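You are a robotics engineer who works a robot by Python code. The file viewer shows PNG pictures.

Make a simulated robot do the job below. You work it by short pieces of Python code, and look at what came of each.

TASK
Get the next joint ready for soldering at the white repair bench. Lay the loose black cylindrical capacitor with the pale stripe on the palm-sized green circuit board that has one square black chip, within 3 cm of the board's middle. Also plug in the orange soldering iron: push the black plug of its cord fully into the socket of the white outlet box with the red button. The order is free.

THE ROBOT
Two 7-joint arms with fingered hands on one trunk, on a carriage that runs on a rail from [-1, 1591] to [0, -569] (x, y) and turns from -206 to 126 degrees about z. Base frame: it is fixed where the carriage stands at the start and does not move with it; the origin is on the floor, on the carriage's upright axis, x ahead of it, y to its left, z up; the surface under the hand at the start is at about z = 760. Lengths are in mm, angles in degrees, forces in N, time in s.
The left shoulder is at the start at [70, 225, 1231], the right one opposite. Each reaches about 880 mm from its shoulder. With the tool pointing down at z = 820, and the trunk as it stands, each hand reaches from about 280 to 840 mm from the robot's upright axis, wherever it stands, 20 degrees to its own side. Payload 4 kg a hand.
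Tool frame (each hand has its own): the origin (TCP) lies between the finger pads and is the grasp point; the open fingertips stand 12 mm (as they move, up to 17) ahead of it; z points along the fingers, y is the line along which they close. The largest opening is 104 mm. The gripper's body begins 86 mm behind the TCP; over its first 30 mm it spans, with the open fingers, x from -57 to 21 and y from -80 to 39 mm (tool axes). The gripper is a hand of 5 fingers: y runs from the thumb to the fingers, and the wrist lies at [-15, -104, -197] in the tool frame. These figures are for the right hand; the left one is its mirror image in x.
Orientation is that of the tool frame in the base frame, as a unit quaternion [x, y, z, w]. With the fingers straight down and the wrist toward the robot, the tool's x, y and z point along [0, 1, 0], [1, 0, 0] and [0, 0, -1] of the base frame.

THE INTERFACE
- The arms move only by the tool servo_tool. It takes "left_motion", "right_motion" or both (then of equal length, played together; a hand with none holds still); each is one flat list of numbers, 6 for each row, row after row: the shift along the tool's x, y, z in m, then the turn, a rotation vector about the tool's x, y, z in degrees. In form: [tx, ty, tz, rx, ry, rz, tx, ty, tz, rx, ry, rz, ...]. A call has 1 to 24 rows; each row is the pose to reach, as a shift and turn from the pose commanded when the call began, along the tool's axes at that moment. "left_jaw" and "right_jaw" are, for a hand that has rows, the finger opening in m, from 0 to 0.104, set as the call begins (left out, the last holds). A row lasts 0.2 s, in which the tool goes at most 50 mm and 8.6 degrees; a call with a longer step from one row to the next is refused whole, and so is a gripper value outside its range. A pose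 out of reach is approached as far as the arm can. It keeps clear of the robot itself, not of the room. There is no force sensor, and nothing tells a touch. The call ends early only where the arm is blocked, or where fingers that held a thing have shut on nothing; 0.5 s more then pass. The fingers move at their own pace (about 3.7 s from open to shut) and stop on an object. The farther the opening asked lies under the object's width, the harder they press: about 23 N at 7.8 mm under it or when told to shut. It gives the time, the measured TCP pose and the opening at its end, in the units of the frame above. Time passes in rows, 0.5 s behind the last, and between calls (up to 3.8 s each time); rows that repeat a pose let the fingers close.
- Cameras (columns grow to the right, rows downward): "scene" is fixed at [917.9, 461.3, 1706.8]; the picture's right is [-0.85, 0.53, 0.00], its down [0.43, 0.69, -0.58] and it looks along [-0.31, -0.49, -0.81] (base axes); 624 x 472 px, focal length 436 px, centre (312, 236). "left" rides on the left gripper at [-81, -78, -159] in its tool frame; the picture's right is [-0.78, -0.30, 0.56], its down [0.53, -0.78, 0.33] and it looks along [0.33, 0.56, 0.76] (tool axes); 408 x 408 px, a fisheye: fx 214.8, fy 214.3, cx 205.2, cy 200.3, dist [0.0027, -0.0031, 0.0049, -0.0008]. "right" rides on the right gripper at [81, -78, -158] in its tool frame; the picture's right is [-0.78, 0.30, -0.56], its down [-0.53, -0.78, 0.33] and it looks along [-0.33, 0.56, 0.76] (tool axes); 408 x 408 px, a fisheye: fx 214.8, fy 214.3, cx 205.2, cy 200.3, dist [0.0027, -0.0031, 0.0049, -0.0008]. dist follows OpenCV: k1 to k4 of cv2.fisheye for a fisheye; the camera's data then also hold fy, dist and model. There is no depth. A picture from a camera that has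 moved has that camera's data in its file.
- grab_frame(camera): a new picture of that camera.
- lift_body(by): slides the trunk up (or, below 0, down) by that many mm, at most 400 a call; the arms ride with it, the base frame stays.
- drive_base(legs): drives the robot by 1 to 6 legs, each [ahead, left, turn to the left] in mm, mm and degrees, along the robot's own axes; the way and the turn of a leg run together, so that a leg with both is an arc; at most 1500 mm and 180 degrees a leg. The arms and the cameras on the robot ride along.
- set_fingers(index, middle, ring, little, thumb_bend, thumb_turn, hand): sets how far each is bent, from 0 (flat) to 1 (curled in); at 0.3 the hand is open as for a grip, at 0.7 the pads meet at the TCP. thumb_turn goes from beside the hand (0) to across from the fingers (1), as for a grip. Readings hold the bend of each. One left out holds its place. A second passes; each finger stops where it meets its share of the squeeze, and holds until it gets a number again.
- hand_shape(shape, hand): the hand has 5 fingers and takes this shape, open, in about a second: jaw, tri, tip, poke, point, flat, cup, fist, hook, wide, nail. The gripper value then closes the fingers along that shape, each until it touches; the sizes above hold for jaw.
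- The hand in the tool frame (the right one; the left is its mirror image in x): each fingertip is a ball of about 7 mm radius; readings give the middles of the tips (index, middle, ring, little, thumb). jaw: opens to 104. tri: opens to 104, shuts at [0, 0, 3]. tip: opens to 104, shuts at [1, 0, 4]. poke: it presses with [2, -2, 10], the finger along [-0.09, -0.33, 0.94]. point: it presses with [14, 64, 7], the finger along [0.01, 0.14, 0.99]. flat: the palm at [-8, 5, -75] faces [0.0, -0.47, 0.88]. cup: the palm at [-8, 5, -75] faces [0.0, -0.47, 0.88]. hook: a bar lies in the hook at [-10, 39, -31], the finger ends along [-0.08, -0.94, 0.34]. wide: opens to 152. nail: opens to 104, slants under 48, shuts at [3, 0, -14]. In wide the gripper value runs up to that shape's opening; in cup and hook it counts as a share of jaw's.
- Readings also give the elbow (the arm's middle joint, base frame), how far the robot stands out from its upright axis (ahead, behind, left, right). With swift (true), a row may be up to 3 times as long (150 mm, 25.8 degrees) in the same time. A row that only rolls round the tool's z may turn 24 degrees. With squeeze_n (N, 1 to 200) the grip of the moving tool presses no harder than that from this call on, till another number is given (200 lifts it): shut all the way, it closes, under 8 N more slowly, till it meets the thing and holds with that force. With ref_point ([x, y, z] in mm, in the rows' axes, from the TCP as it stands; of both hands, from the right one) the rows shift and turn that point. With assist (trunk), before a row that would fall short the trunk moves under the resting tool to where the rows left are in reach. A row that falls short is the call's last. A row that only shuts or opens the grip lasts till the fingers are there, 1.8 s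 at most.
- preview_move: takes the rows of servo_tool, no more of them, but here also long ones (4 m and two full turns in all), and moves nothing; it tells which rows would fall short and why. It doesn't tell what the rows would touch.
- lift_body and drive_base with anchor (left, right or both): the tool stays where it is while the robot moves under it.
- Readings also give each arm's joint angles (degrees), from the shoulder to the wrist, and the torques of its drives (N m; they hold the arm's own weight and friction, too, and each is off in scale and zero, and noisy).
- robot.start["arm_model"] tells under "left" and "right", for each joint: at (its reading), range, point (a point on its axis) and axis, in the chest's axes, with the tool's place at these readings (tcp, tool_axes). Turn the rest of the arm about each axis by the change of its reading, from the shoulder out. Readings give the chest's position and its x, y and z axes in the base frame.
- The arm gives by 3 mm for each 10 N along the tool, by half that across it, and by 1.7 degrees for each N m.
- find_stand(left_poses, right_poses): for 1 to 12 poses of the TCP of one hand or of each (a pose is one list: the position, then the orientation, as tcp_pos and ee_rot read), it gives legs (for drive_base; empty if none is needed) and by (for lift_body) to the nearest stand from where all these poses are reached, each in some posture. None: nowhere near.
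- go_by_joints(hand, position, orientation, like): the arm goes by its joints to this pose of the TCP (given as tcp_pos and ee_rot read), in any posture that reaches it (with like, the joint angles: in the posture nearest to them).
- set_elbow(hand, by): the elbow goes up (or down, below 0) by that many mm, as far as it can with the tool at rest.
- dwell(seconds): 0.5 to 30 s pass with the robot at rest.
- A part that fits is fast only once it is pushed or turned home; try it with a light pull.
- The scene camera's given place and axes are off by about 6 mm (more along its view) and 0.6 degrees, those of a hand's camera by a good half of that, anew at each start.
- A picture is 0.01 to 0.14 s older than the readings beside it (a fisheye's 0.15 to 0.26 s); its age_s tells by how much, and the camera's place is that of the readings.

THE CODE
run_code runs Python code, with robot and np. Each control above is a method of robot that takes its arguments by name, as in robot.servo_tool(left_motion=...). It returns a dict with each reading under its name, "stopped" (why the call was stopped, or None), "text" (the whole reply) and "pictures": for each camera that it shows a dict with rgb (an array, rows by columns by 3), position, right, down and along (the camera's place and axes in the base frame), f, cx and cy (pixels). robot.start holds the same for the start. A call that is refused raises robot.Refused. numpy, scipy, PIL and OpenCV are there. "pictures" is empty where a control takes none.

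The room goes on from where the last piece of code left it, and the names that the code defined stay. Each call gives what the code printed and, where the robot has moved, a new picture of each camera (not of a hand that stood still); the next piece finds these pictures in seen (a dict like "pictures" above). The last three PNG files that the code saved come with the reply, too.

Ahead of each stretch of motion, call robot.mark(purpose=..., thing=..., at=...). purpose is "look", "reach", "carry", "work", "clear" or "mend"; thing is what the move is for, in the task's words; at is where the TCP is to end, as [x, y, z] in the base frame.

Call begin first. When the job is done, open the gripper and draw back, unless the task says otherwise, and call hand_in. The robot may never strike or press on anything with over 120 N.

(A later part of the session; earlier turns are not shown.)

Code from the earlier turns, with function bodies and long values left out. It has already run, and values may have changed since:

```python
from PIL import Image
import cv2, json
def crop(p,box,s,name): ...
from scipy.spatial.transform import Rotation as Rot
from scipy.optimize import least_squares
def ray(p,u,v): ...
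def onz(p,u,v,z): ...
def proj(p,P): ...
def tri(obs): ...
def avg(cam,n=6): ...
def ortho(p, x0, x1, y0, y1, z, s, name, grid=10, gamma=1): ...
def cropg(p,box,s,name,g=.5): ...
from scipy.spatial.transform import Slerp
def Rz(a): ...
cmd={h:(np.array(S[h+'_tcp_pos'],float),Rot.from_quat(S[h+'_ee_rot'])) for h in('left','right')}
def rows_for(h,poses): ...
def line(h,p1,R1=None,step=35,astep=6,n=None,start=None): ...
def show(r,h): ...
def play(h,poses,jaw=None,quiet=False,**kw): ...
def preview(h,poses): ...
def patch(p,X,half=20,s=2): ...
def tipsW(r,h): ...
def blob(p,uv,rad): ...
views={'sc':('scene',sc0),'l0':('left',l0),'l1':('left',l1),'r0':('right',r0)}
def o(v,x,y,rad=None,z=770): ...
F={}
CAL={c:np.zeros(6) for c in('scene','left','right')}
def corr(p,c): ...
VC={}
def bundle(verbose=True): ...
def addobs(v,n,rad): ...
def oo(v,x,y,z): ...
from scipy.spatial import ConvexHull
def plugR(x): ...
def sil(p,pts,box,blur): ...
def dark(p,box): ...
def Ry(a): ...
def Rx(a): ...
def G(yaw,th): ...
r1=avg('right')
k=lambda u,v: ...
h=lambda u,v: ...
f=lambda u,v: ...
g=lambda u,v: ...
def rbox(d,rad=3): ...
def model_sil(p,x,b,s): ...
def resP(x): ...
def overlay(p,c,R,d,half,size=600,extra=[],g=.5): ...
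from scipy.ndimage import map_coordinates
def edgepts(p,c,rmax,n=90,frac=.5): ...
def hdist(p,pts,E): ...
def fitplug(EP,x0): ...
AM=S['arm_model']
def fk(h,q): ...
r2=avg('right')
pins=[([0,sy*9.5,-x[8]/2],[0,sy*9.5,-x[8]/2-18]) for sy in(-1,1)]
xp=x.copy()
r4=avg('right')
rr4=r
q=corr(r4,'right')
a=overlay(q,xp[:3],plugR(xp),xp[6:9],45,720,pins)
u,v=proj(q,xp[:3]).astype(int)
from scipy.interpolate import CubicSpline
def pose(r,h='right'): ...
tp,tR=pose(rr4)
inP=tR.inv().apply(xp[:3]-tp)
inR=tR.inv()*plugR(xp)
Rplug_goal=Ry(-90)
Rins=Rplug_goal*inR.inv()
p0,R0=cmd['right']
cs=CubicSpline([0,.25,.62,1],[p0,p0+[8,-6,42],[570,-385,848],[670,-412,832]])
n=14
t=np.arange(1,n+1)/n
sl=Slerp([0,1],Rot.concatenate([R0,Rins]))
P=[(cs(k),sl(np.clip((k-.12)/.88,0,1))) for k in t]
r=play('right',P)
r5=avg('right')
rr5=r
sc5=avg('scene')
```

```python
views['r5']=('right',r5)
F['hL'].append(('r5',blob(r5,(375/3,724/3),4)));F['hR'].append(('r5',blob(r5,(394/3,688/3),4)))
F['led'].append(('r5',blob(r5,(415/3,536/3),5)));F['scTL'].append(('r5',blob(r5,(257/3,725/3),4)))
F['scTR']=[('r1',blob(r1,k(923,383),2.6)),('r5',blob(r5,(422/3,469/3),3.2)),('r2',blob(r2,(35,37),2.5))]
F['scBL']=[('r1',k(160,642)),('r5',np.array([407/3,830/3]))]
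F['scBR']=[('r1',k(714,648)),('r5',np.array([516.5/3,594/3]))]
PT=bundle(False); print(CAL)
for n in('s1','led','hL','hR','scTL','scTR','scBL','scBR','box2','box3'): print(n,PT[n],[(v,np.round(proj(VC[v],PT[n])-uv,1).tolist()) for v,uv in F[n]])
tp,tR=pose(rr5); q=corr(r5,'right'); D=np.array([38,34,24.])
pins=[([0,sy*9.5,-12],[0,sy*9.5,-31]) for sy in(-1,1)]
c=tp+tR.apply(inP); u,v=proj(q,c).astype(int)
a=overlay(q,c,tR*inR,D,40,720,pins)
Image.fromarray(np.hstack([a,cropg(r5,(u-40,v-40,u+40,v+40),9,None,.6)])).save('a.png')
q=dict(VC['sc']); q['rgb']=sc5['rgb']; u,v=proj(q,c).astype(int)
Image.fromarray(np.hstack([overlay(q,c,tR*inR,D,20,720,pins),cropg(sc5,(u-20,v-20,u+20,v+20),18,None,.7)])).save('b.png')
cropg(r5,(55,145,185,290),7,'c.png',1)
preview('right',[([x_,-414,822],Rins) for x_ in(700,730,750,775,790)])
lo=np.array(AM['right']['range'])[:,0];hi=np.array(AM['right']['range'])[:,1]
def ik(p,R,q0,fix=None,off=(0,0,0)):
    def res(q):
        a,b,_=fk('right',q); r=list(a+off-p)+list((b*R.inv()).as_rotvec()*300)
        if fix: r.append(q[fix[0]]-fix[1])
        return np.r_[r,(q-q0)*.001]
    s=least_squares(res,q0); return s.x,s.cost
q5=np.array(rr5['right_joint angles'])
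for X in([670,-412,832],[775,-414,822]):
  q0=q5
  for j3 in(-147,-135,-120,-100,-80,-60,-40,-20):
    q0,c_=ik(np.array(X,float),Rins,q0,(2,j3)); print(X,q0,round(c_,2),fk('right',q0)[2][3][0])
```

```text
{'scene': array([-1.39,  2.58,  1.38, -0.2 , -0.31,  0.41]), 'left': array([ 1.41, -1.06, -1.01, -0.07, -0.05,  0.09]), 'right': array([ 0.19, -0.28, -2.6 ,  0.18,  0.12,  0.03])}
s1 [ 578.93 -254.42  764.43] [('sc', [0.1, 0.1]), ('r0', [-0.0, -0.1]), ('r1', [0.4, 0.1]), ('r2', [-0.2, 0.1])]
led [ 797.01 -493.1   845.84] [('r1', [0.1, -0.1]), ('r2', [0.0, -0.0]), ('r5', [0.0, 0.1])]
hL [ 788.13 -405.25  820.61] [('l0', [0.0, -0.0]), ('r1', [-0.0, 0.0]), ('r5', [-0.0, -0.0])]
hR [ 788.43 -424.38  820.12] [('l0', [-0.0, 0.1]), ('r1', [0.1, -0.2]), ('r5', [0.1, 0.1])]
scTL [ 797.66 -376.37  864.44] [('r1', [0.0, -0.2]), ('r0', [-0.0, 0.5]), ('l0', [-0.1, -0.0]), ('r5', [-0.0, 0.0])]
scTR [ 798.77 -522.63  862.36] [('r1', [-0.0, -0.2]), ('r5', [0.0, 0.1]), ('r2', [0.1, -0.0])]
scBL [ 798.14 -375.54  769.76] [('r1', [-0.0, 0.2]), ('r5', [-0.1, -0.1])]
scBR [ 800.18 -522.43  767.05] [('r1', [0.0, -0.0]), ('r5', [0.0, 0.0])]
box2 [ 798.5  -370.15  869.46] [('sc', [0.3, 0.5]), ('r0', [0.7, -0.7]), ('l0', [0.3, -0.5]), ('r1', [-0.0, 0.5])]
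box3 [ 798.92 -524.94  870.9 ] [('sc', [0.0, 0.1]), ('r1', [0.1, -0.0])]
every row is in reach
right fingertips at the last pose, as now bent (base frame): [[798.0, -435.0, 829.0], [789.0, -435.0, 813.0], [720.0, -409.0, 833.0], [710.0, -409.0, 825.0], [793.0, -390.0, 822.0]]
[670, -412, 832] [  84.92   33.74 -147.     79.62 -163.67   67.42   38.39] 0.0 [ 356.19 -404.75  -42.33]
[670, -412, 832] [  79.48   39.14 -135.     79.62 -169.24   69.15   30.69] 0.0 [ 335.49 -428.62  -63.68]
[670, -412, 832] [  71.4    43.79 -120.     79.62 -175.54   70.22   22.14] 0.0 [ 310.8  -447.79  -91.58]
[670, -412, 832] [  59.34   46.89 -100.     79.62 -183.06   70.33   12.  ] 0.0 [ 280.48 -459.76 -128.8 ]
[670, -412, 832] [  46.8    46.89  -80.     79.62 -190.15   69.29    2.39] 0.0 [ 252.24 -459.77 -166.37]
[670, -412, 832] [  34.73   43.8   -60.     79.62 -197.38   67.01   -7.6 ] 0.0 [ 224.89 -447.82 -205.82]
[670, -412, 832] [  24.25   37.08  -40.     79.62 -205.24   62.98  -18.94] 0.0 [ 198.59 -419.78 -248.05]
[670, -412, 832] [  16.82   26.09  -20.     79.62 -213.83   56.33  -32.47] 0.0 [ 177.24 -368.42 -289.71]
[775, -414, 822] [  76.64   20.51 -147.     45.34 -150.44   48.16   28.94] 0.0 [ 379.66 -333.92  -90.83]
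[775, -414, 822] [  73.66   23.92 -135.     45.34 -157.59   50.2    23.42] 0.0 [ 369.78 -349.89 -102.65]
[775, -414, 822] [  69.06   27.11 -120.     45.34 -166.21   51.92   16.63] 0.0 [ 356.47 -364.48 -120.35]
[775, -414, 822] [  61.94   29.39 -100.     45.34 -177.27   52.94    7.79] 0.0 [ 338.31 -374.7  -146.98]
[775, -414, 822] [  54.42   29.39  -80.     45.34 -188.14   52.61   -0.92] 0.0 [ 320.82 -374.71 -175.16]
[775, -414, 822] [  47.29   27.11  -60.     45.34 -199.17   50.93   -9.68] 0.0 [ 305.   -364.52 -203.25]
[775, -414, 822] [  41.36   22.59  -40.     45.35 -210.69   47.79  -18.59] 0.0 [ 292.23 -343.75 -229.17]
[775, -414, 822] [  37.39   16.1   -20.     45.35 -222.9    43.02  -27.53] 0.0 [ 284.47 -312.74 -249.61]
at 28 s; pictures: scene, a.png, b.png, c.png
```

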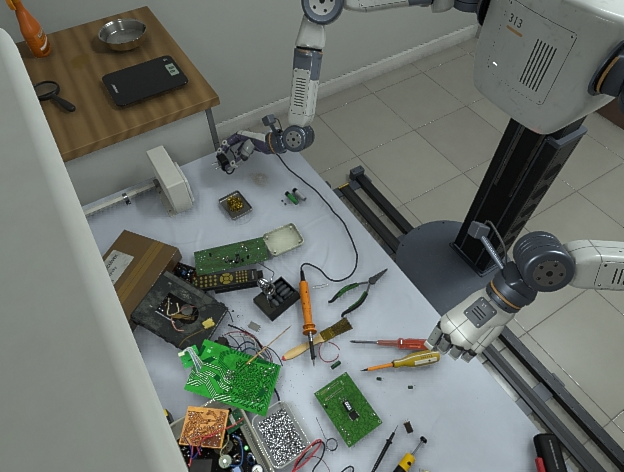

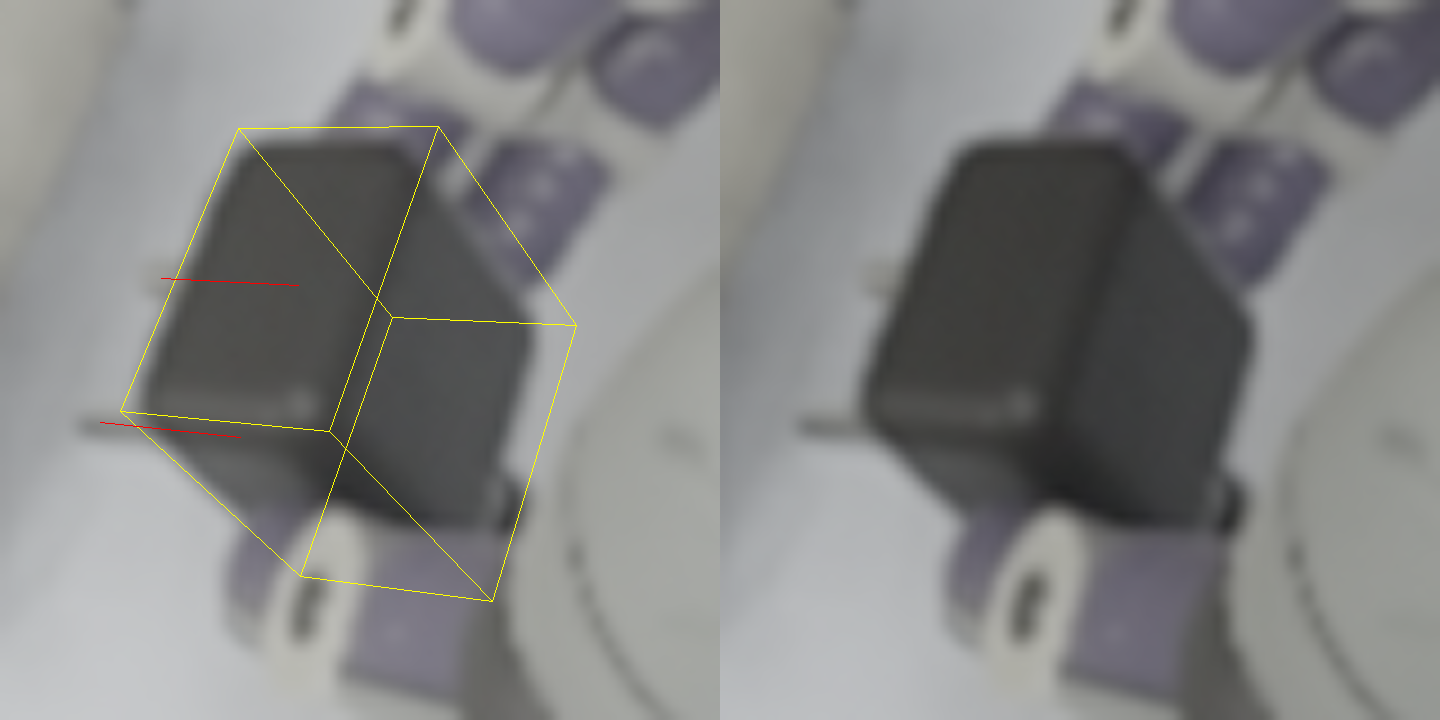

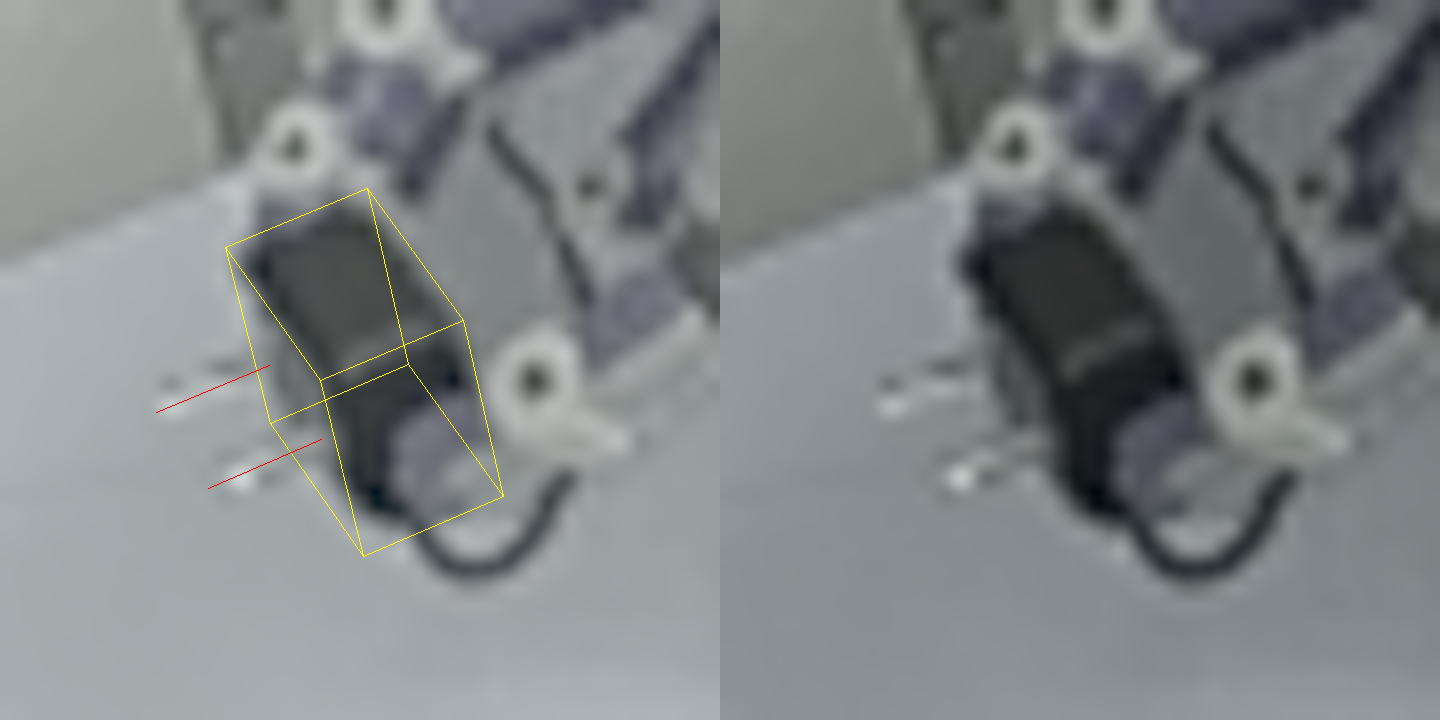

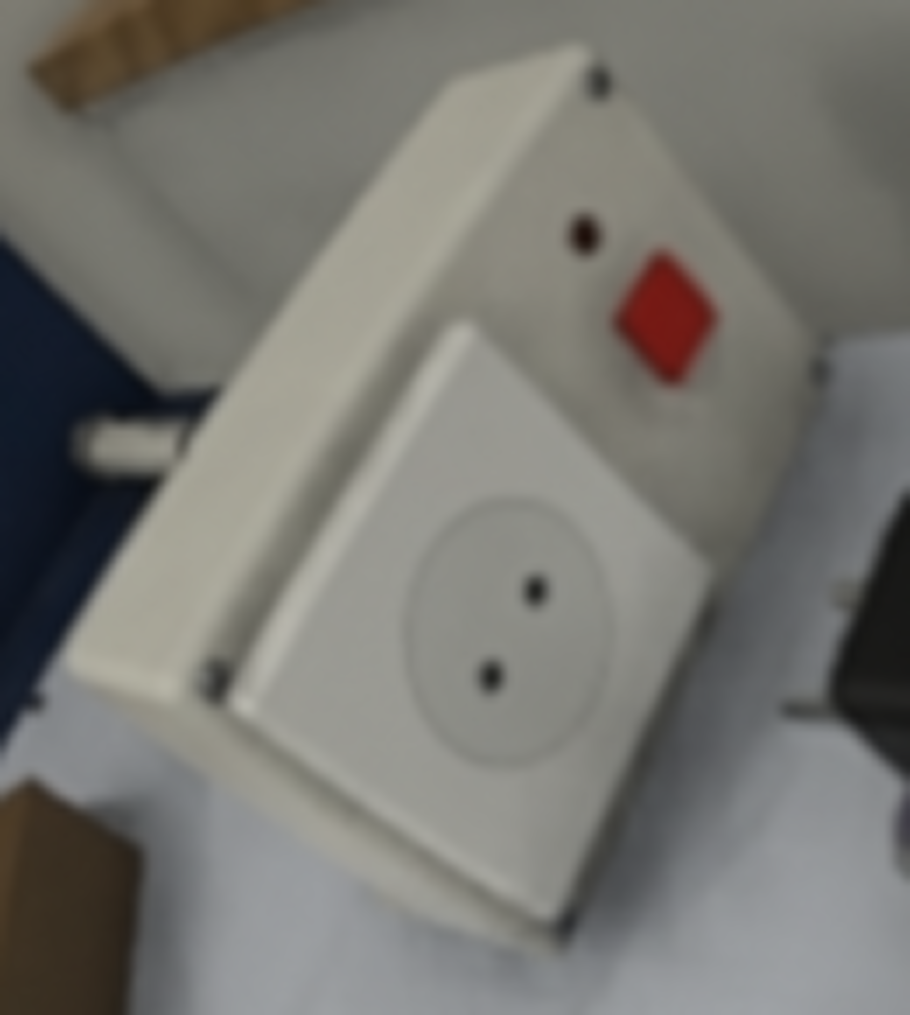

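```python
RB=rbox(D,4.9)
def normedges(p,pts,step=1.5,w=3.5,minc=14):
    uv=proj(p,pts); H=ConvexHull(uv); V=uv[H.vertices]; V=np.vstack([V,V[:1]]); L=np.r_[0,np.cumsum(np.linalg.norm(np.diff(V,axis=0),axis=1))]
    g=np.asarray(p['rgb'],np.float32).mean(2); out=[]
    at=lambda s:np.array([np.interp(s%L[-1],L,V[:,0]),np.interp(s%L[-1],L,V[:,1])])
    for s in np.arange(0,L[-1],step):
        c=at(s); t=at(s+1)-at(s-1); n=np.array([t[1],-t[0]])/np.linalg.norm(t)
        rr=np.arange(-w,w,.05); P=c+rr[:,None]*n; v=map_coordinates(g,[P[:,1]-.5,P[:,0]-.5],order=3)
        d=np.gradient(v,rr); i=np.argmax(d)
        if d[i]>minc and 5<i<len(rr)-5: out.append(P[i])
    return np.array(out)
def fit_inhand(pic,rd,tips,P0,R0,name='a.png'):
    tp,tR=pose(rd); q=corr(pic,'right'); x=np.zeros(6)
    W=lambda x,X: tp+tR.apply(P0+R0.apply(x[:3])+(R0*Rot.from_rotvec(x[3:],degrees=True)).apply(X))
    for it in range(2):
        E=normedges(q,W(x,RB)); E=E[E[:,1]<253]
        def res(x):
            r=list(hdist(q,W(x,RB),E)/.5)
            for X,uv in tips: r+=list((proj(q,W(x,np.array(X,float)))-uv)/.3)
            r+=list(x/[2,2,2,3,3,3]); r.append(((P0+R0.apply(x[:3]))[1]+1.2)/1)
            return np.array(r)
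        s=least_squares(res,x,loss='soft_l1'); x=s.x
    print(x,np.sqrt(np.diag(np.linalg.inv(s.jac.T@s.jac))),s.cost,len(E))
    P1=P0+R0.apply(x[:3]); R1=R0*Rot.from_rotvec(x[3:],degrees=True)
    c=tp+tR.apply(P1); u,v=proj(q,c).astype(int); im=overlay(q,c,tR*R1,D,40,960,pins)
    for e in E: cv2.circle(im,tuple(((e-[u-40,v-40])*12).astype(int).tolist()),2,(0,255,0),-1)
    uv=proj(q,W(x,RB)); H=ConvexHull(uv); cv2.polylines(im,[((uv[H.vertices]-[u-40,v-40])*12).astype(np.int32)],True,(255,0,255),1)
    Image.fromarray(im).save(name)
    return P1,R1
tp,tR=pose(rr5); u,v=proj(corr(r5,'right'),tp+tR.apply(inP)).astype(int); print(u,v)
tipsobs=[([0,9.5,-29],np.array([u-40+95/9,v-40+426/9])),([0,-9.5,-29],np.array([u-40+159/9,v-40+277/9]))]
Pa,Ra=fit_inhand(r5,rr5,[],inP,inR,'a.png')
Pb,Rb_=fit_inhand(r5,rr5,tipsobs,inP,inR,'b.png')
print(Pa,Pb)
for P_,R_ in((inP,inR),(Pa,Ra),(Pb,Rb_)):
    print(tp+tR.apply(P_+R_.apply([[0,9.5,-29],[0,-9.5,-29]])))
us,vs=proj(VC['sc'],tp+tR.apply(inP)).astype(int)
print(tri([(corr(r5,'right'),*tipsobs[0][1]),(VC['sc'],us-20+238/18,vs-20+475/18)]),tri([(corr(r5,'right'),*tipsobs[1][1]),(VC['sc'],us-20+175/18,vs-20+400/18)]))
```

```text
198 239
[ 3.77  1.94  0.92  1.39 -1.73 -0.18] [0.95 0.62 0.74 1.06 1.07 1.02] 14.9750081746677 57
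[ 2.98  1.44  0.34  1.12 -0.86 -0.06] [0.61 0.4  0.5  0.5  0.56 0.8 ] 16.89702138803215 57
[ 3.89 -1.65  0.93] [ 3.49 -1.15  1.82]
[[ 702.62 -402.97  832.02]
 [ 702.64 -421.97  831.98]]
[[ 701.43 -400.34  836.69]
 [ 701.91 -419.34  836.6 ]]
[[ 702.07 -400.97  835.44]
 [ 702.46 -419.97  835.39]]
(array([ 700.85, -399.87,  836.05]), [array([0.2, 0.6]), array([-0.2, -0.2])]) (array([ 701.97, -420.1 ,  835.05]), [array([0.1, 0.2]), array([-0.1, -0.1])])
at 28 s; pictures: a.png, b.png
```

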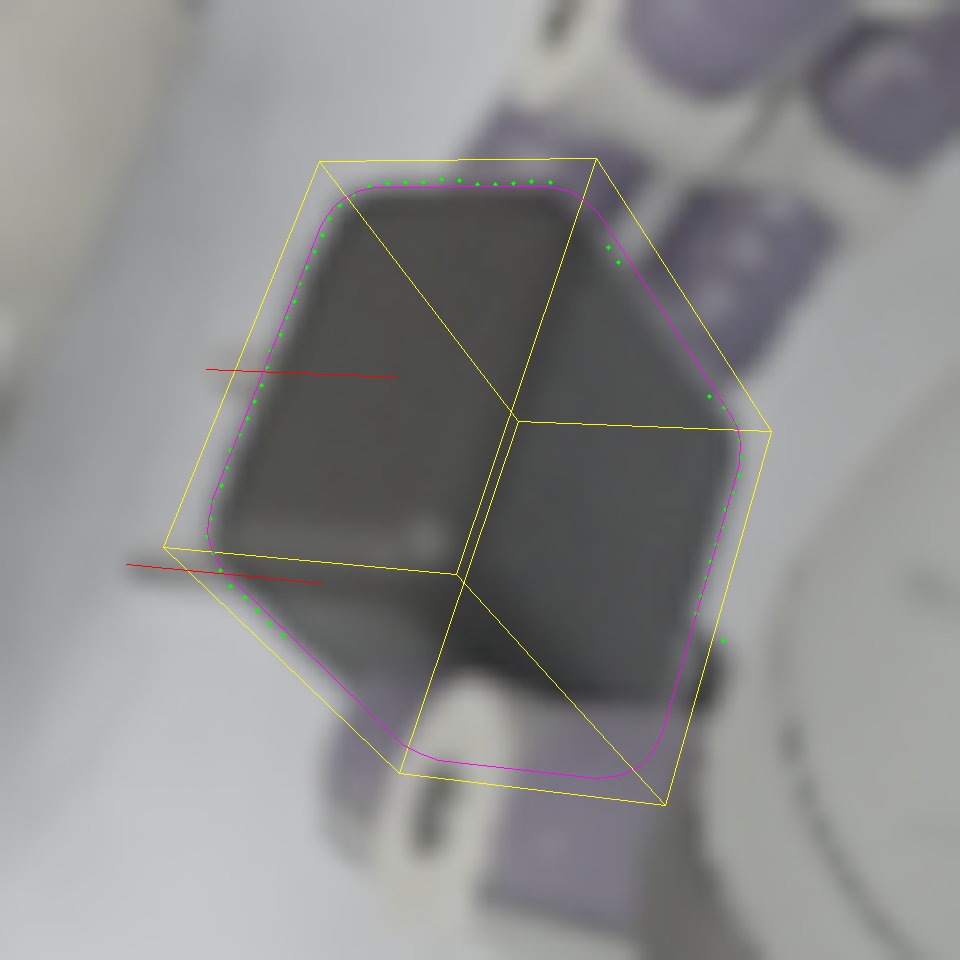

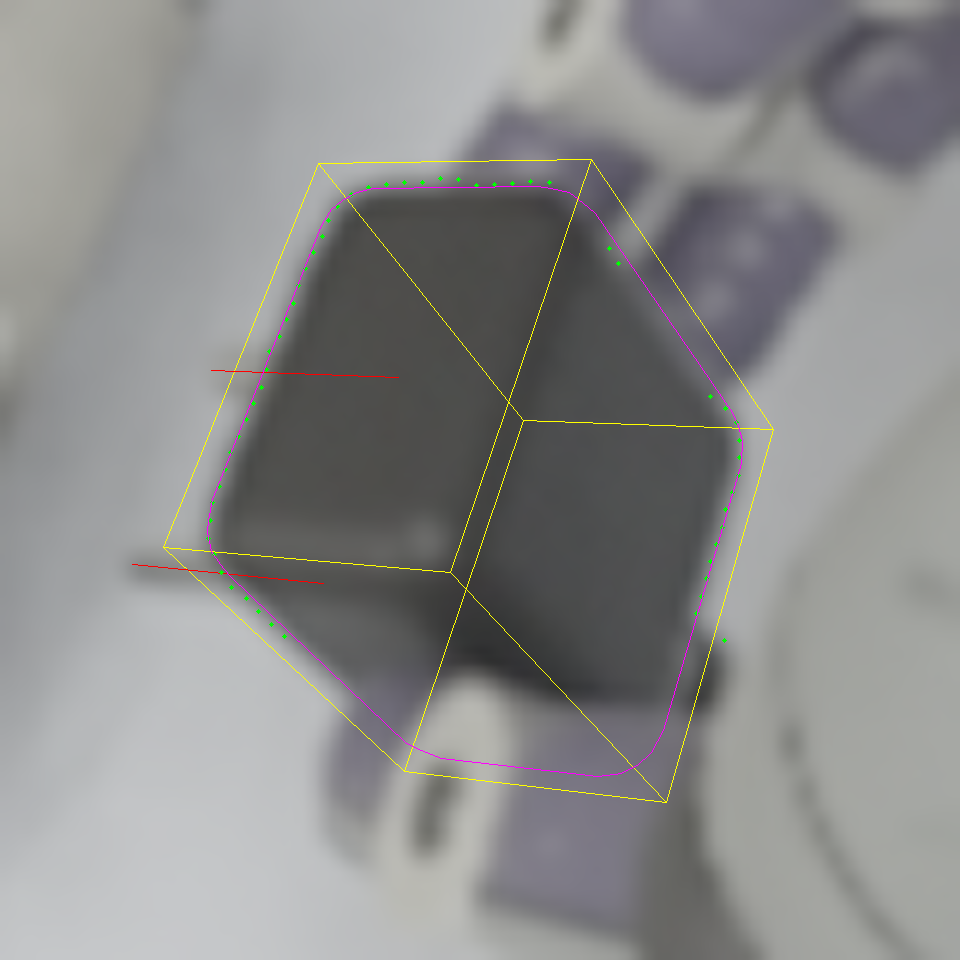

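```python
inP,inR=Pb,Rb_
sock=(PT['hL']+PT['hR'])/2
Rpl=Rz(0.4)*Rx(0.3)*Ry(-90); Rins=Rpl*inR.inv()
def tcp_for(gap): return sock+Rpl.apply([0,0,31+gap])-Rins.apply(inP)
print(tcp_for(8),Rins.as_quat().round(4).tolist())
r=play('right',line('right',tcp_for(8),Rins,n=5))
r6=avg('right'); rr6=r; sc6=avg('scene')
def sockview(pic,rd,name,half=40,s=12,g=.8):
    tp,tR=pose(rd); q=corr(pic,'right'); u,v=178,238
    im=cropg(pic,(u-half,v-half,u+half,v+half),s,None,g).copy(); px=lambda X:tuple(np.round((proj(q,X)-[u-half,v-half])*s).astype(int).tolist())
    for sy in(9.5,-9.5):
        a=tp+tR.apply(inP+inR.apply([0,sy,-31])); d=tR.apply(inR.apply([0,0,-1])); b=a+d*(sock[0]-a[0])/d[0]
        cv2.line(im,px(a),px(b),(255,0,0),1); print('tip',a,'hits',b)
    for n in('hL','hR'): cv2.drawMarker(im,px(PT[n]),(0,255,0),0,8,1)
    Image.fromarray(im).save(name)
sockview(r6,rr6,'a.png'); cropg(sc6,(160,140,240,220),12,'b.png',.8)
```

```text
[ 745.95 -416.17  818.24] [0.8654, -0.0084, 0.5009, 0.0025]
stopped None
clock 29.1
right_tcp_pos [746.6, -415.9, 820.8]
right_ee_rot [0.865, -0.008, 0.502, 0.002]
right_gripper_width 26.8
right_bend [0.59, 0.59, 1.0, 1.0, 0.58, 1.0]
right_fingertips [[9.1, 20.6, 3.5], [-9.1, 20.7, 4.0], [-25.1, -5.1, -66.0], [-36.7, -5.5, -71.6], [-0.2, -23.7, 3.6]]
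right_joint angles [76.3, 27.9, -136.3, 56.0, -159.4, 55.6, 26.4]
right_joint torques [17.08, 0.92, 3.23, -3.35, -0.8, 0.97, -0.02]
right_elbow [363.1, -370.7, 1140.6]
chest position [-0.3, 0.5, 1230.4]
cmd [ 745.95 -416.17  818.24] [0.8654, -0.0084, 0.5009, 0.0025]
tip [ 780.85 -405.06  823.06] hits [ 788.28 -405.    823.07]
tip [ 781.   -424.06  822.95] hits [ 788.28 -424.    822.97]
at 29 s; pictures: scene, right, a.png, b.png
```

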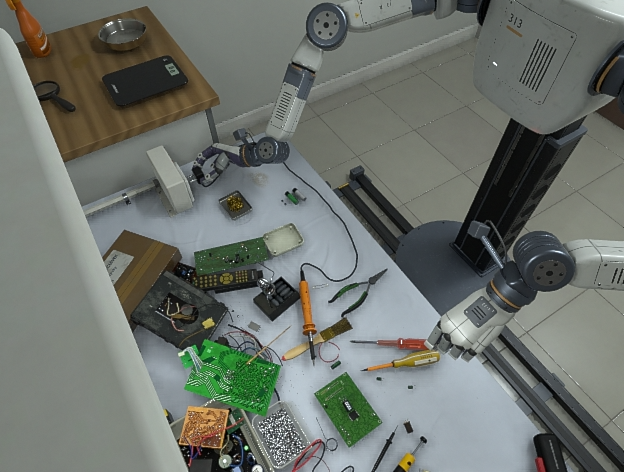

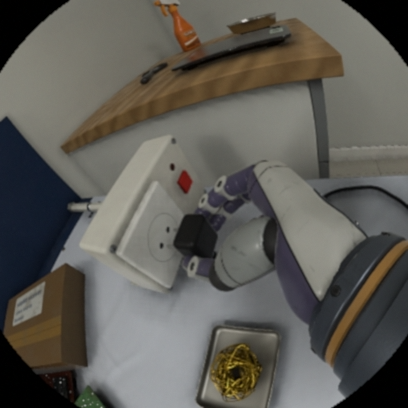

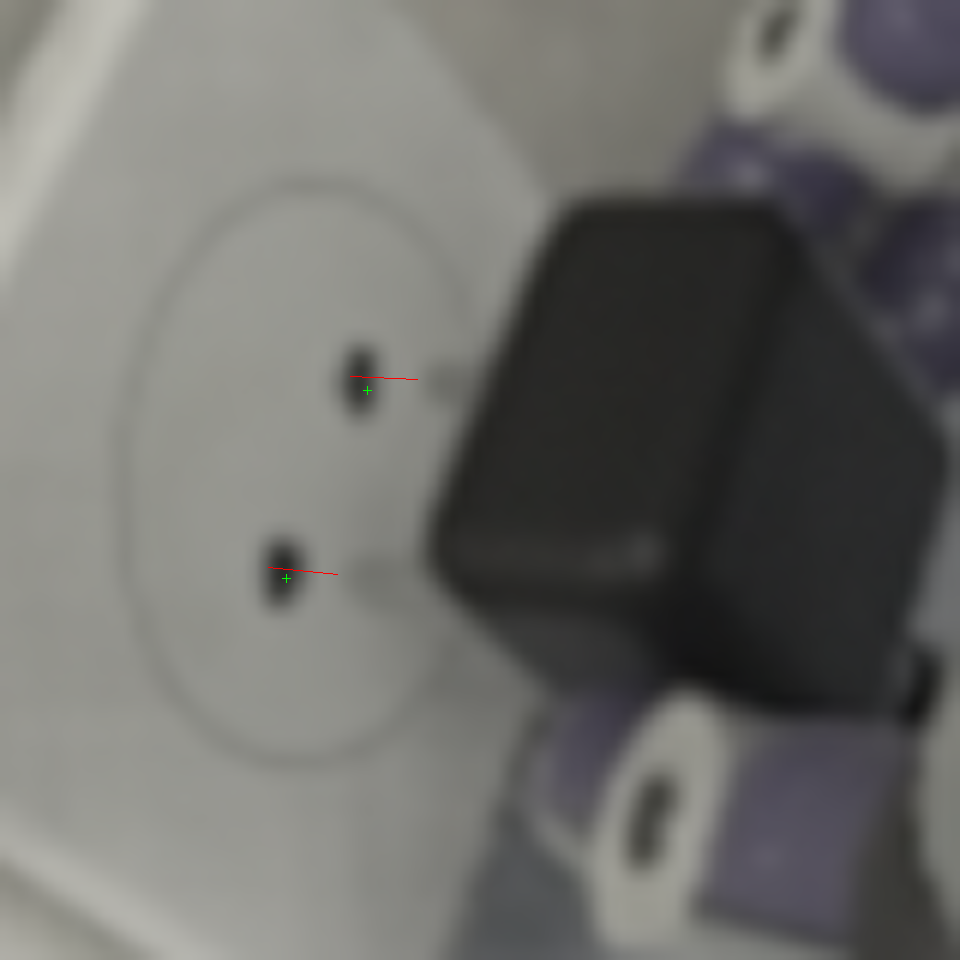

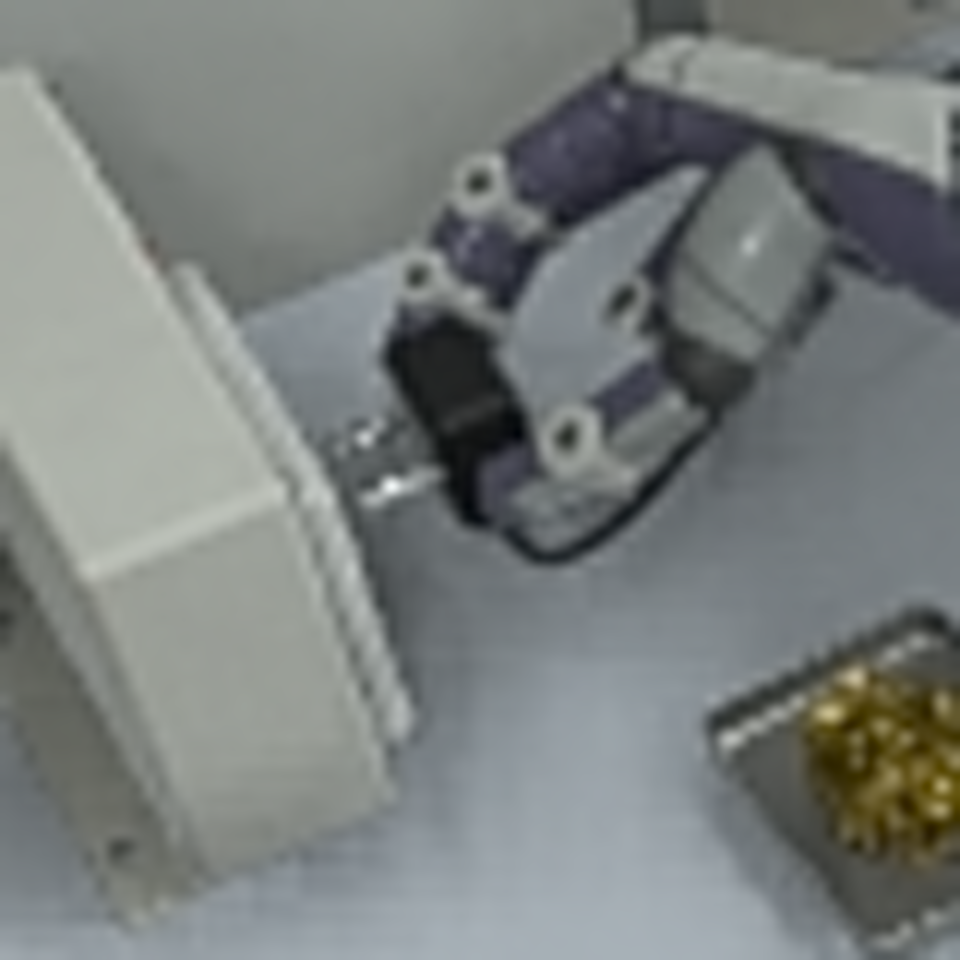

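```python
views['r6']=('right',r6)
for n,rad in(('hL',4.5),('hR',4.5),('led',6),('scTL',5),('scTR',4)): addobs('r6',n,rad)
PT=bundle(False); print(CAL)
for n in('led','hL','hR','scTL','scTR'): print(n,PT[n],[(v,np.round(proj(VC[v],PT[n])-uv,1).tolist()) for v,uv in F[n]])
sock=(PT['hL']+PT['hR'])/2
print(VC['r6']['position']-corr(r6,'right')['position'])
Pc,Rc_=fit_inhand(r6,rr6,tipsobs,inP,inR,'a.png')
tp,tR=pose(rr6); q=corr(r6,'right')
def cam2(q0,q1,X):
    M0=np.stack([q0['right'],q0['down'],q0['along']],1);M1=np.stack([q1['right'],q1['down'],q1['along']],1)
    return (X-q0['position'])@M0@M1.T+q1['position']
for P_,R_ in((inP,inR),(Pc,Rc_)):
    print(P_,cam2(q,VC['r6'],tp+tR.apply(P_+R_.apply([[0,9.5,-31],[0,-9.5,-31]]))))
qs=dict(VC['sc']); qs['rgb']=sc6['rgb']; c=cam2(q,VC['r6'],tp+tR.apply(Pc)); u,v=proj(qs,c).astype(int)
Image.fromarray(np.hstack([overlay(qs,c,tR*Rc_,D,20,720,pins),cropg(sc6,(u-20,v-20,u+20,v+20),18,None,.7)])).save('b.png')
print(fk('right',rr6['right_joint angles'])[0],fk('right',rr5['right_joint angles'])[0])
```

```text
{'scene': array([-1.15,  2.43,  1.2 , -0.2 , -0.32,  0.42]), 'left': array([ 1.36, -1.11, -1.22, -0.06, -0.05,  0.08]), 'right': array([ 0.19,  0.03, -2.8 ,  0.23,  0.14,  0.06])}
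led [ 799.72 -495.37  844.75] [('r1', [0.1, -0.3]), ('r2', [-0.0, -0.1]), ('r5', [0.0, 0.0]), ('r6', [0.1, 0.1])]
hL [ 787.88 -405.25  821.02] [('l0', [0.1, 0.0]), ('r1', [-0.0, 0.1]), ('r5', [0.0, 0.0]), ('r6', [-0.1, -0.1])]
hR [ 788.79 -424.67  820.22] [('l0', [-0.1, 0.0]), ('r1', [0.1, -0.1]), ('r5', [0.0, 0.1]), ('r6', [0.0, -0.0])]
scTL [ 797.43 -376.33  864.7 ] [('r1', [-0.0, -0.0]), ('r0', [-0.1, 0.5]), ('l0', [-0.1, 0.0]), ('r5', [0.0, 0.2]), ('r6', [-0.1, -0.1])]
scTR [ 801.56 -525.27  861.56] [('r1', [0.0, -0.4]), ('r5', [-0.1, -0.1]), ('r2', [0.1, -0.1]), ('r6', [0.2, 0.3])]
[ 0.   -0.01 -0.23]
[-0.5   0.03  0.78  0.01 -0.46  0.01] [0.63 0.42 0.49 0.49 0.59 0.78] 7.735884034716554 54
[ 3.49 -1.15  1.82] [[ 780.75 -404.94  822.69]
 [ 780.9  -423.94  822.56]]
[ 2.67 -1.17  1.39] [[ 779.97 -404.91  822.43]
 [ 780.13 -423.91  822.3 ]]
[ 745.76 -414.99  819.61] [ 670.2  -412.02  832.73]
at 29 s; pictures: a.png, b.png
```

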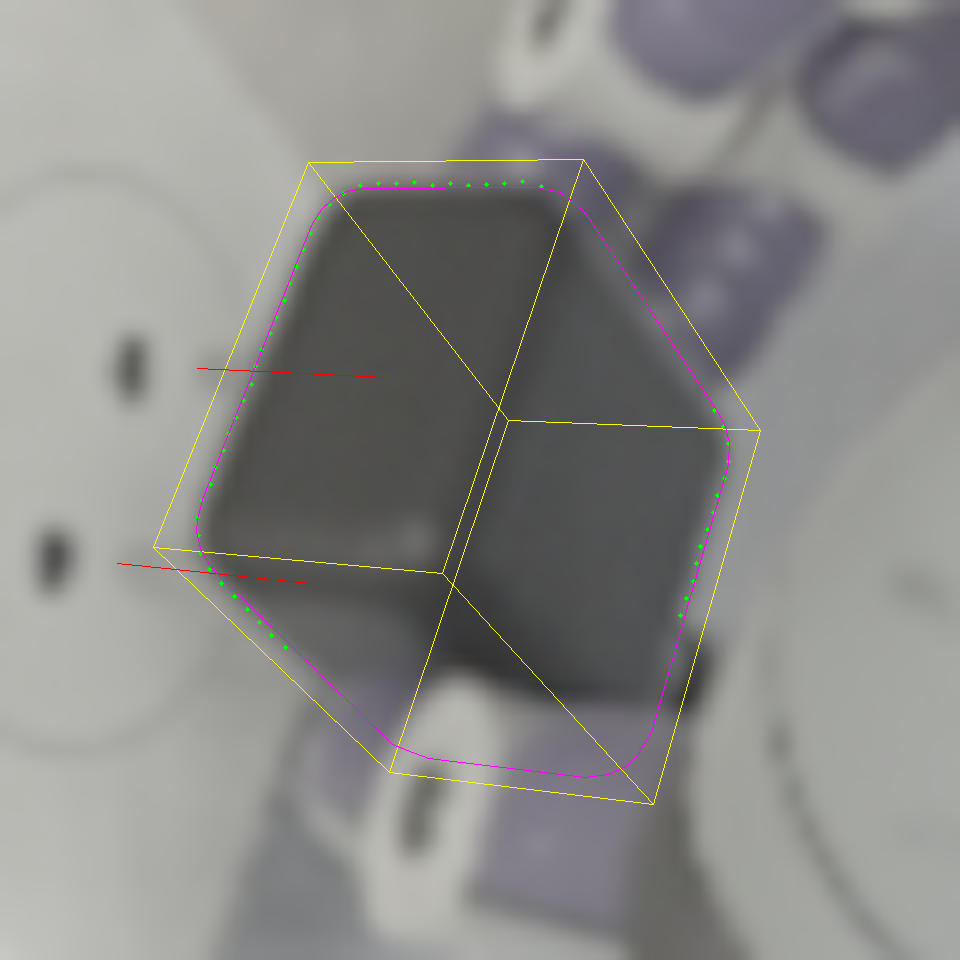

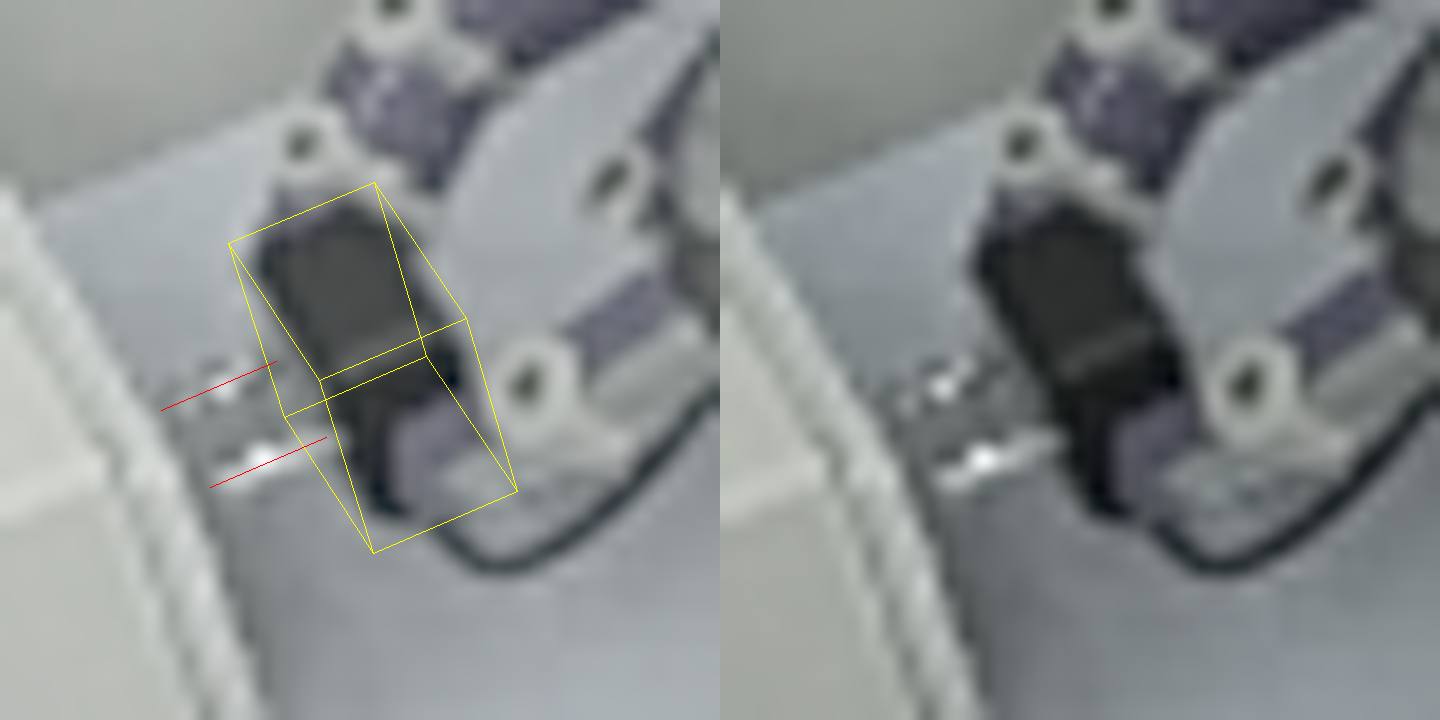

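```python
inP,inR=Pc,Rc_
robot.mark(purpose='work',thing='black plug into the socket of the white outlet box',at=[775,-416,818])
p0=cmd['right'][0].copy(); ax=Rpl.apply([0,0,-1])
base=p0+[0,-.4,-1.5]
r=play('right',[(base+ax*d,Rins) for d in(3,6,8.5,10.5,12.5)])
r7=avg('right'); rr7=r; sc7=avg('scene')
def force(ra,rb):
    q=rb['right_joint angles']; p,R,pts=fk('right',q); p=p-[0,0,1231]
    J=np.array([np.cross(a,p-o_)/1000 for o_,a in pts]); dt=np.array(rb['right_joint torques'])-ra['right_joint torques']
    w=1/np.array([1,1,.7,.7,.2,.2,.2]); return np.linalg.lstsq(J*w[:,None],dt*w,rcond=None)[0]
print('F',force(rr6,rr7))
sockview(r7,rr7,'a.png'); cropg(sc7,(160,140,240,220),12,'b.png',.8)
```

```text
stopped None
clock 30.6
right_tcp_pos [757.6, -417.8, 817.0]
right_ee_rot [0.865, -0.008, 0.502, 0.003]
right_gripper_width 27.4
right_bend [0.59, 0.59, 1.0, 1.0, 0.57, 1.0]
right_fingertips [[9.1, 20.6, 3.5], [-9.3, 21.7, 4.4], [-25.1, -5.1, -66.0], [-36.7, -5.5, -71.6], [-0.2, -23.7, 3.6]]
right_joint angles [74.9, 26.1, -135.7, 51.1, -158.2, 53.2, 25.0]
right_joint torques [17.57, 0.66, 3.32, -3.63, -0.9, 0.7, -0.04]
right_elbow [365.7, -360.7, 1138.3]
chest position [-0.4, 0.4, 1230.4]
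cmd [ 758.45 -416.48  816.74] [0.8654, -0.0084, 0.5009, 0.0025]
F [ 3.33 -0.51 -1.58]
tip [ 791.08 -406.95  818.98] hits [ 788.33 -406.97  818.96]
tip [ 791.22 -425.95  818.91] hits [ 788.33 -425.97  818.88]
at 31 s; pictures: scene, right, a.png, b.png
```

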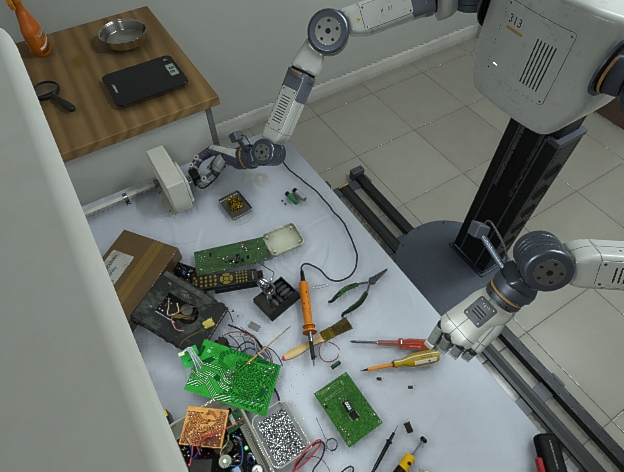

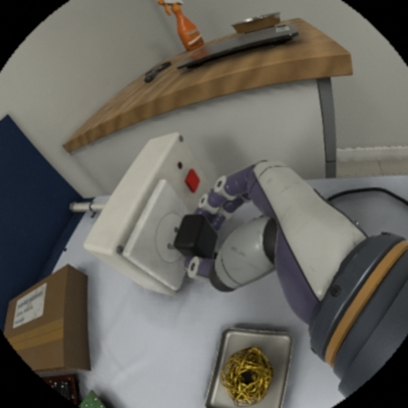

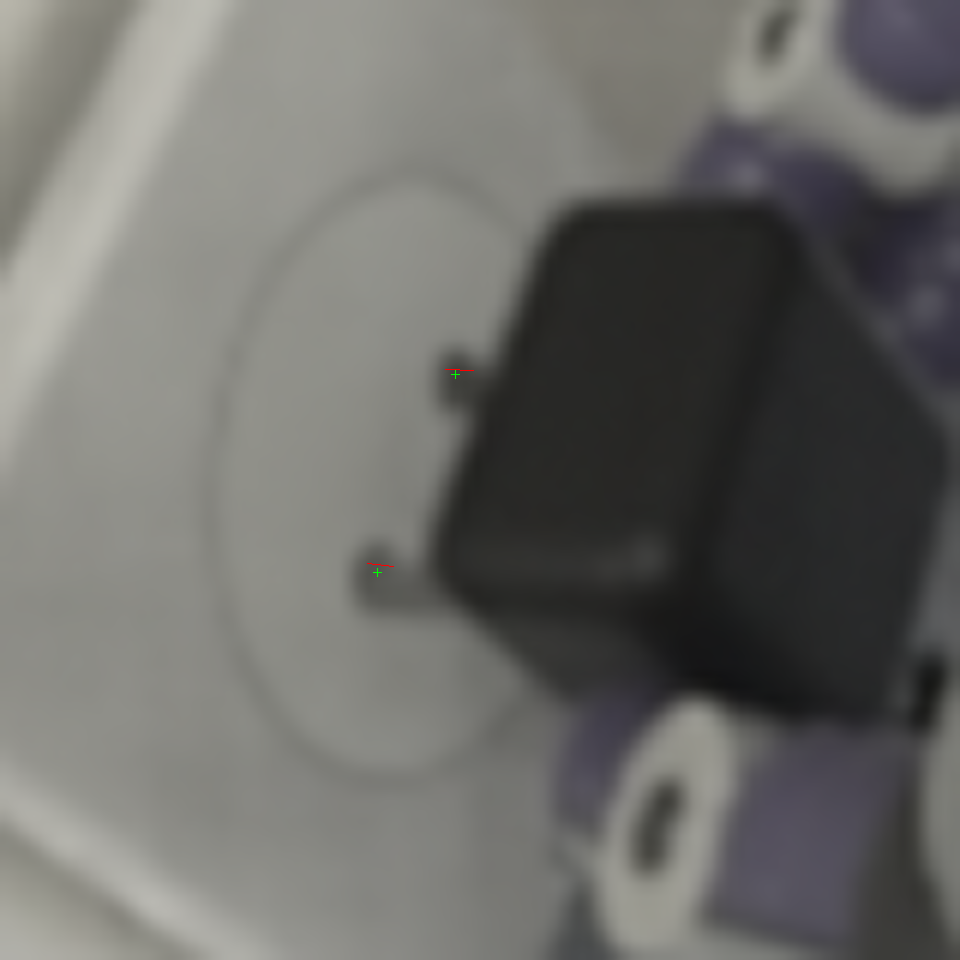

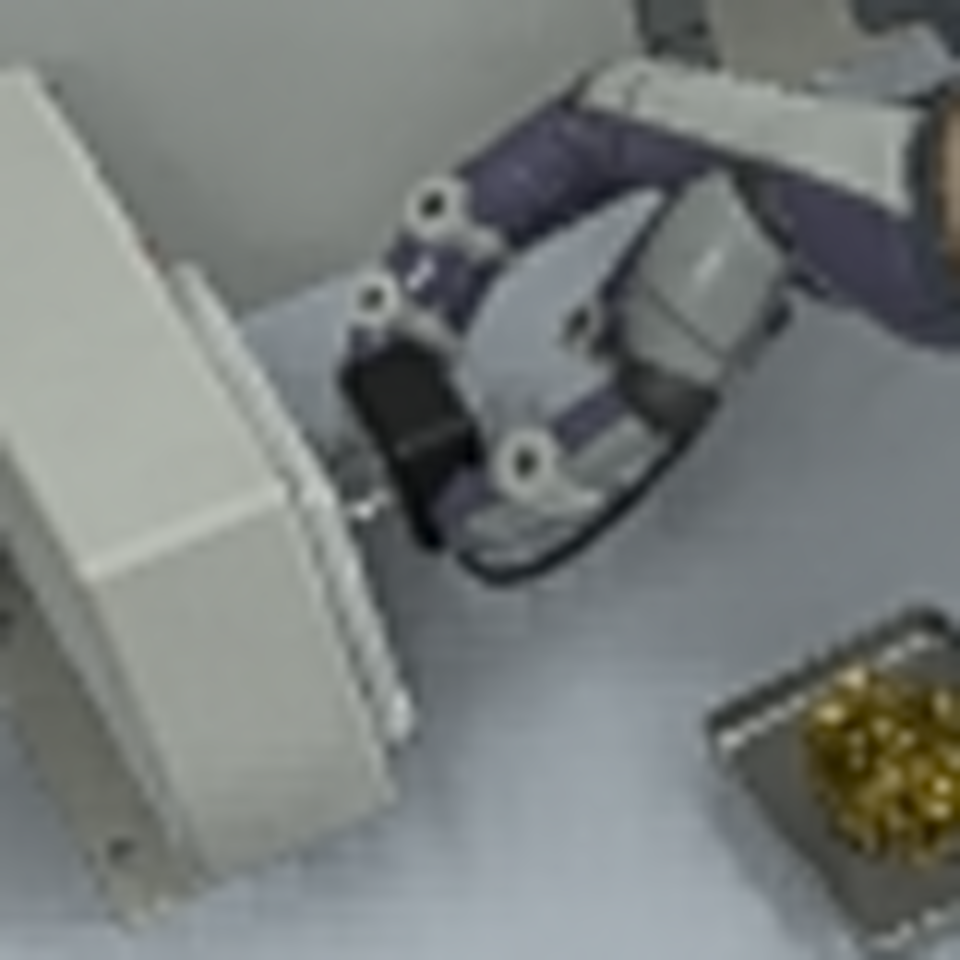

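```python
def locate(name,pic,rd,tips=[],png='a.png'):
    global PT
    views[name]=('right',pic)
    for n,rad in(('led',6),('scTL',5),('scTR',4)): addobs(name,n,rad)
    PT=bundle(False)
    P_,R_=fit_inhand(pic,rd,tips,inP,inR,png); tp,tR=pose(rd); q=corr(pic,'right')
    print('view shift',cam2(q,VC[name],tp)-tp,'inhand',P_)
    print('tips',cam2(q,VC[name],tp+tR.apply(P_+R_.apply([[0,9.5,-31],[0,-9.5,-31],[0,0,-12]]))),'axis',(tR*R_).apply([0,0,-100]),'holes',PT['hL'],PT['hR'])
    return P_,R_
locate('r7',r7,rr7)
a=cropg(r6,(150,210,200,270),14,None,.7);b=cropg(r7,(150,210,200,270),14,None,.7)
Image.fromarray(np.hstack([a,b])).save('b.png')
```

```text
[ 1.96  2.38 -0.06  0.03 -2.05  1.41] [1.02 0.72 0.75 1.03 0.98 1.26] 6.553461318154552 52
view shift [ 0.1  -0.26  0.41] inhand [ 4.36 -3.54  0.4 ]
tips [[ 791.17 -404.82  822.24]
 [ 791.31 -423.82  822.66]
 [ 772.26 -414.47  821.57]] axis [99.89  0.83  4.61] holes [ 788.   -405.24  820.8 ] [ 788.91 -424.67  819.98]
at 31 s; pictures: a.png, b.png
```

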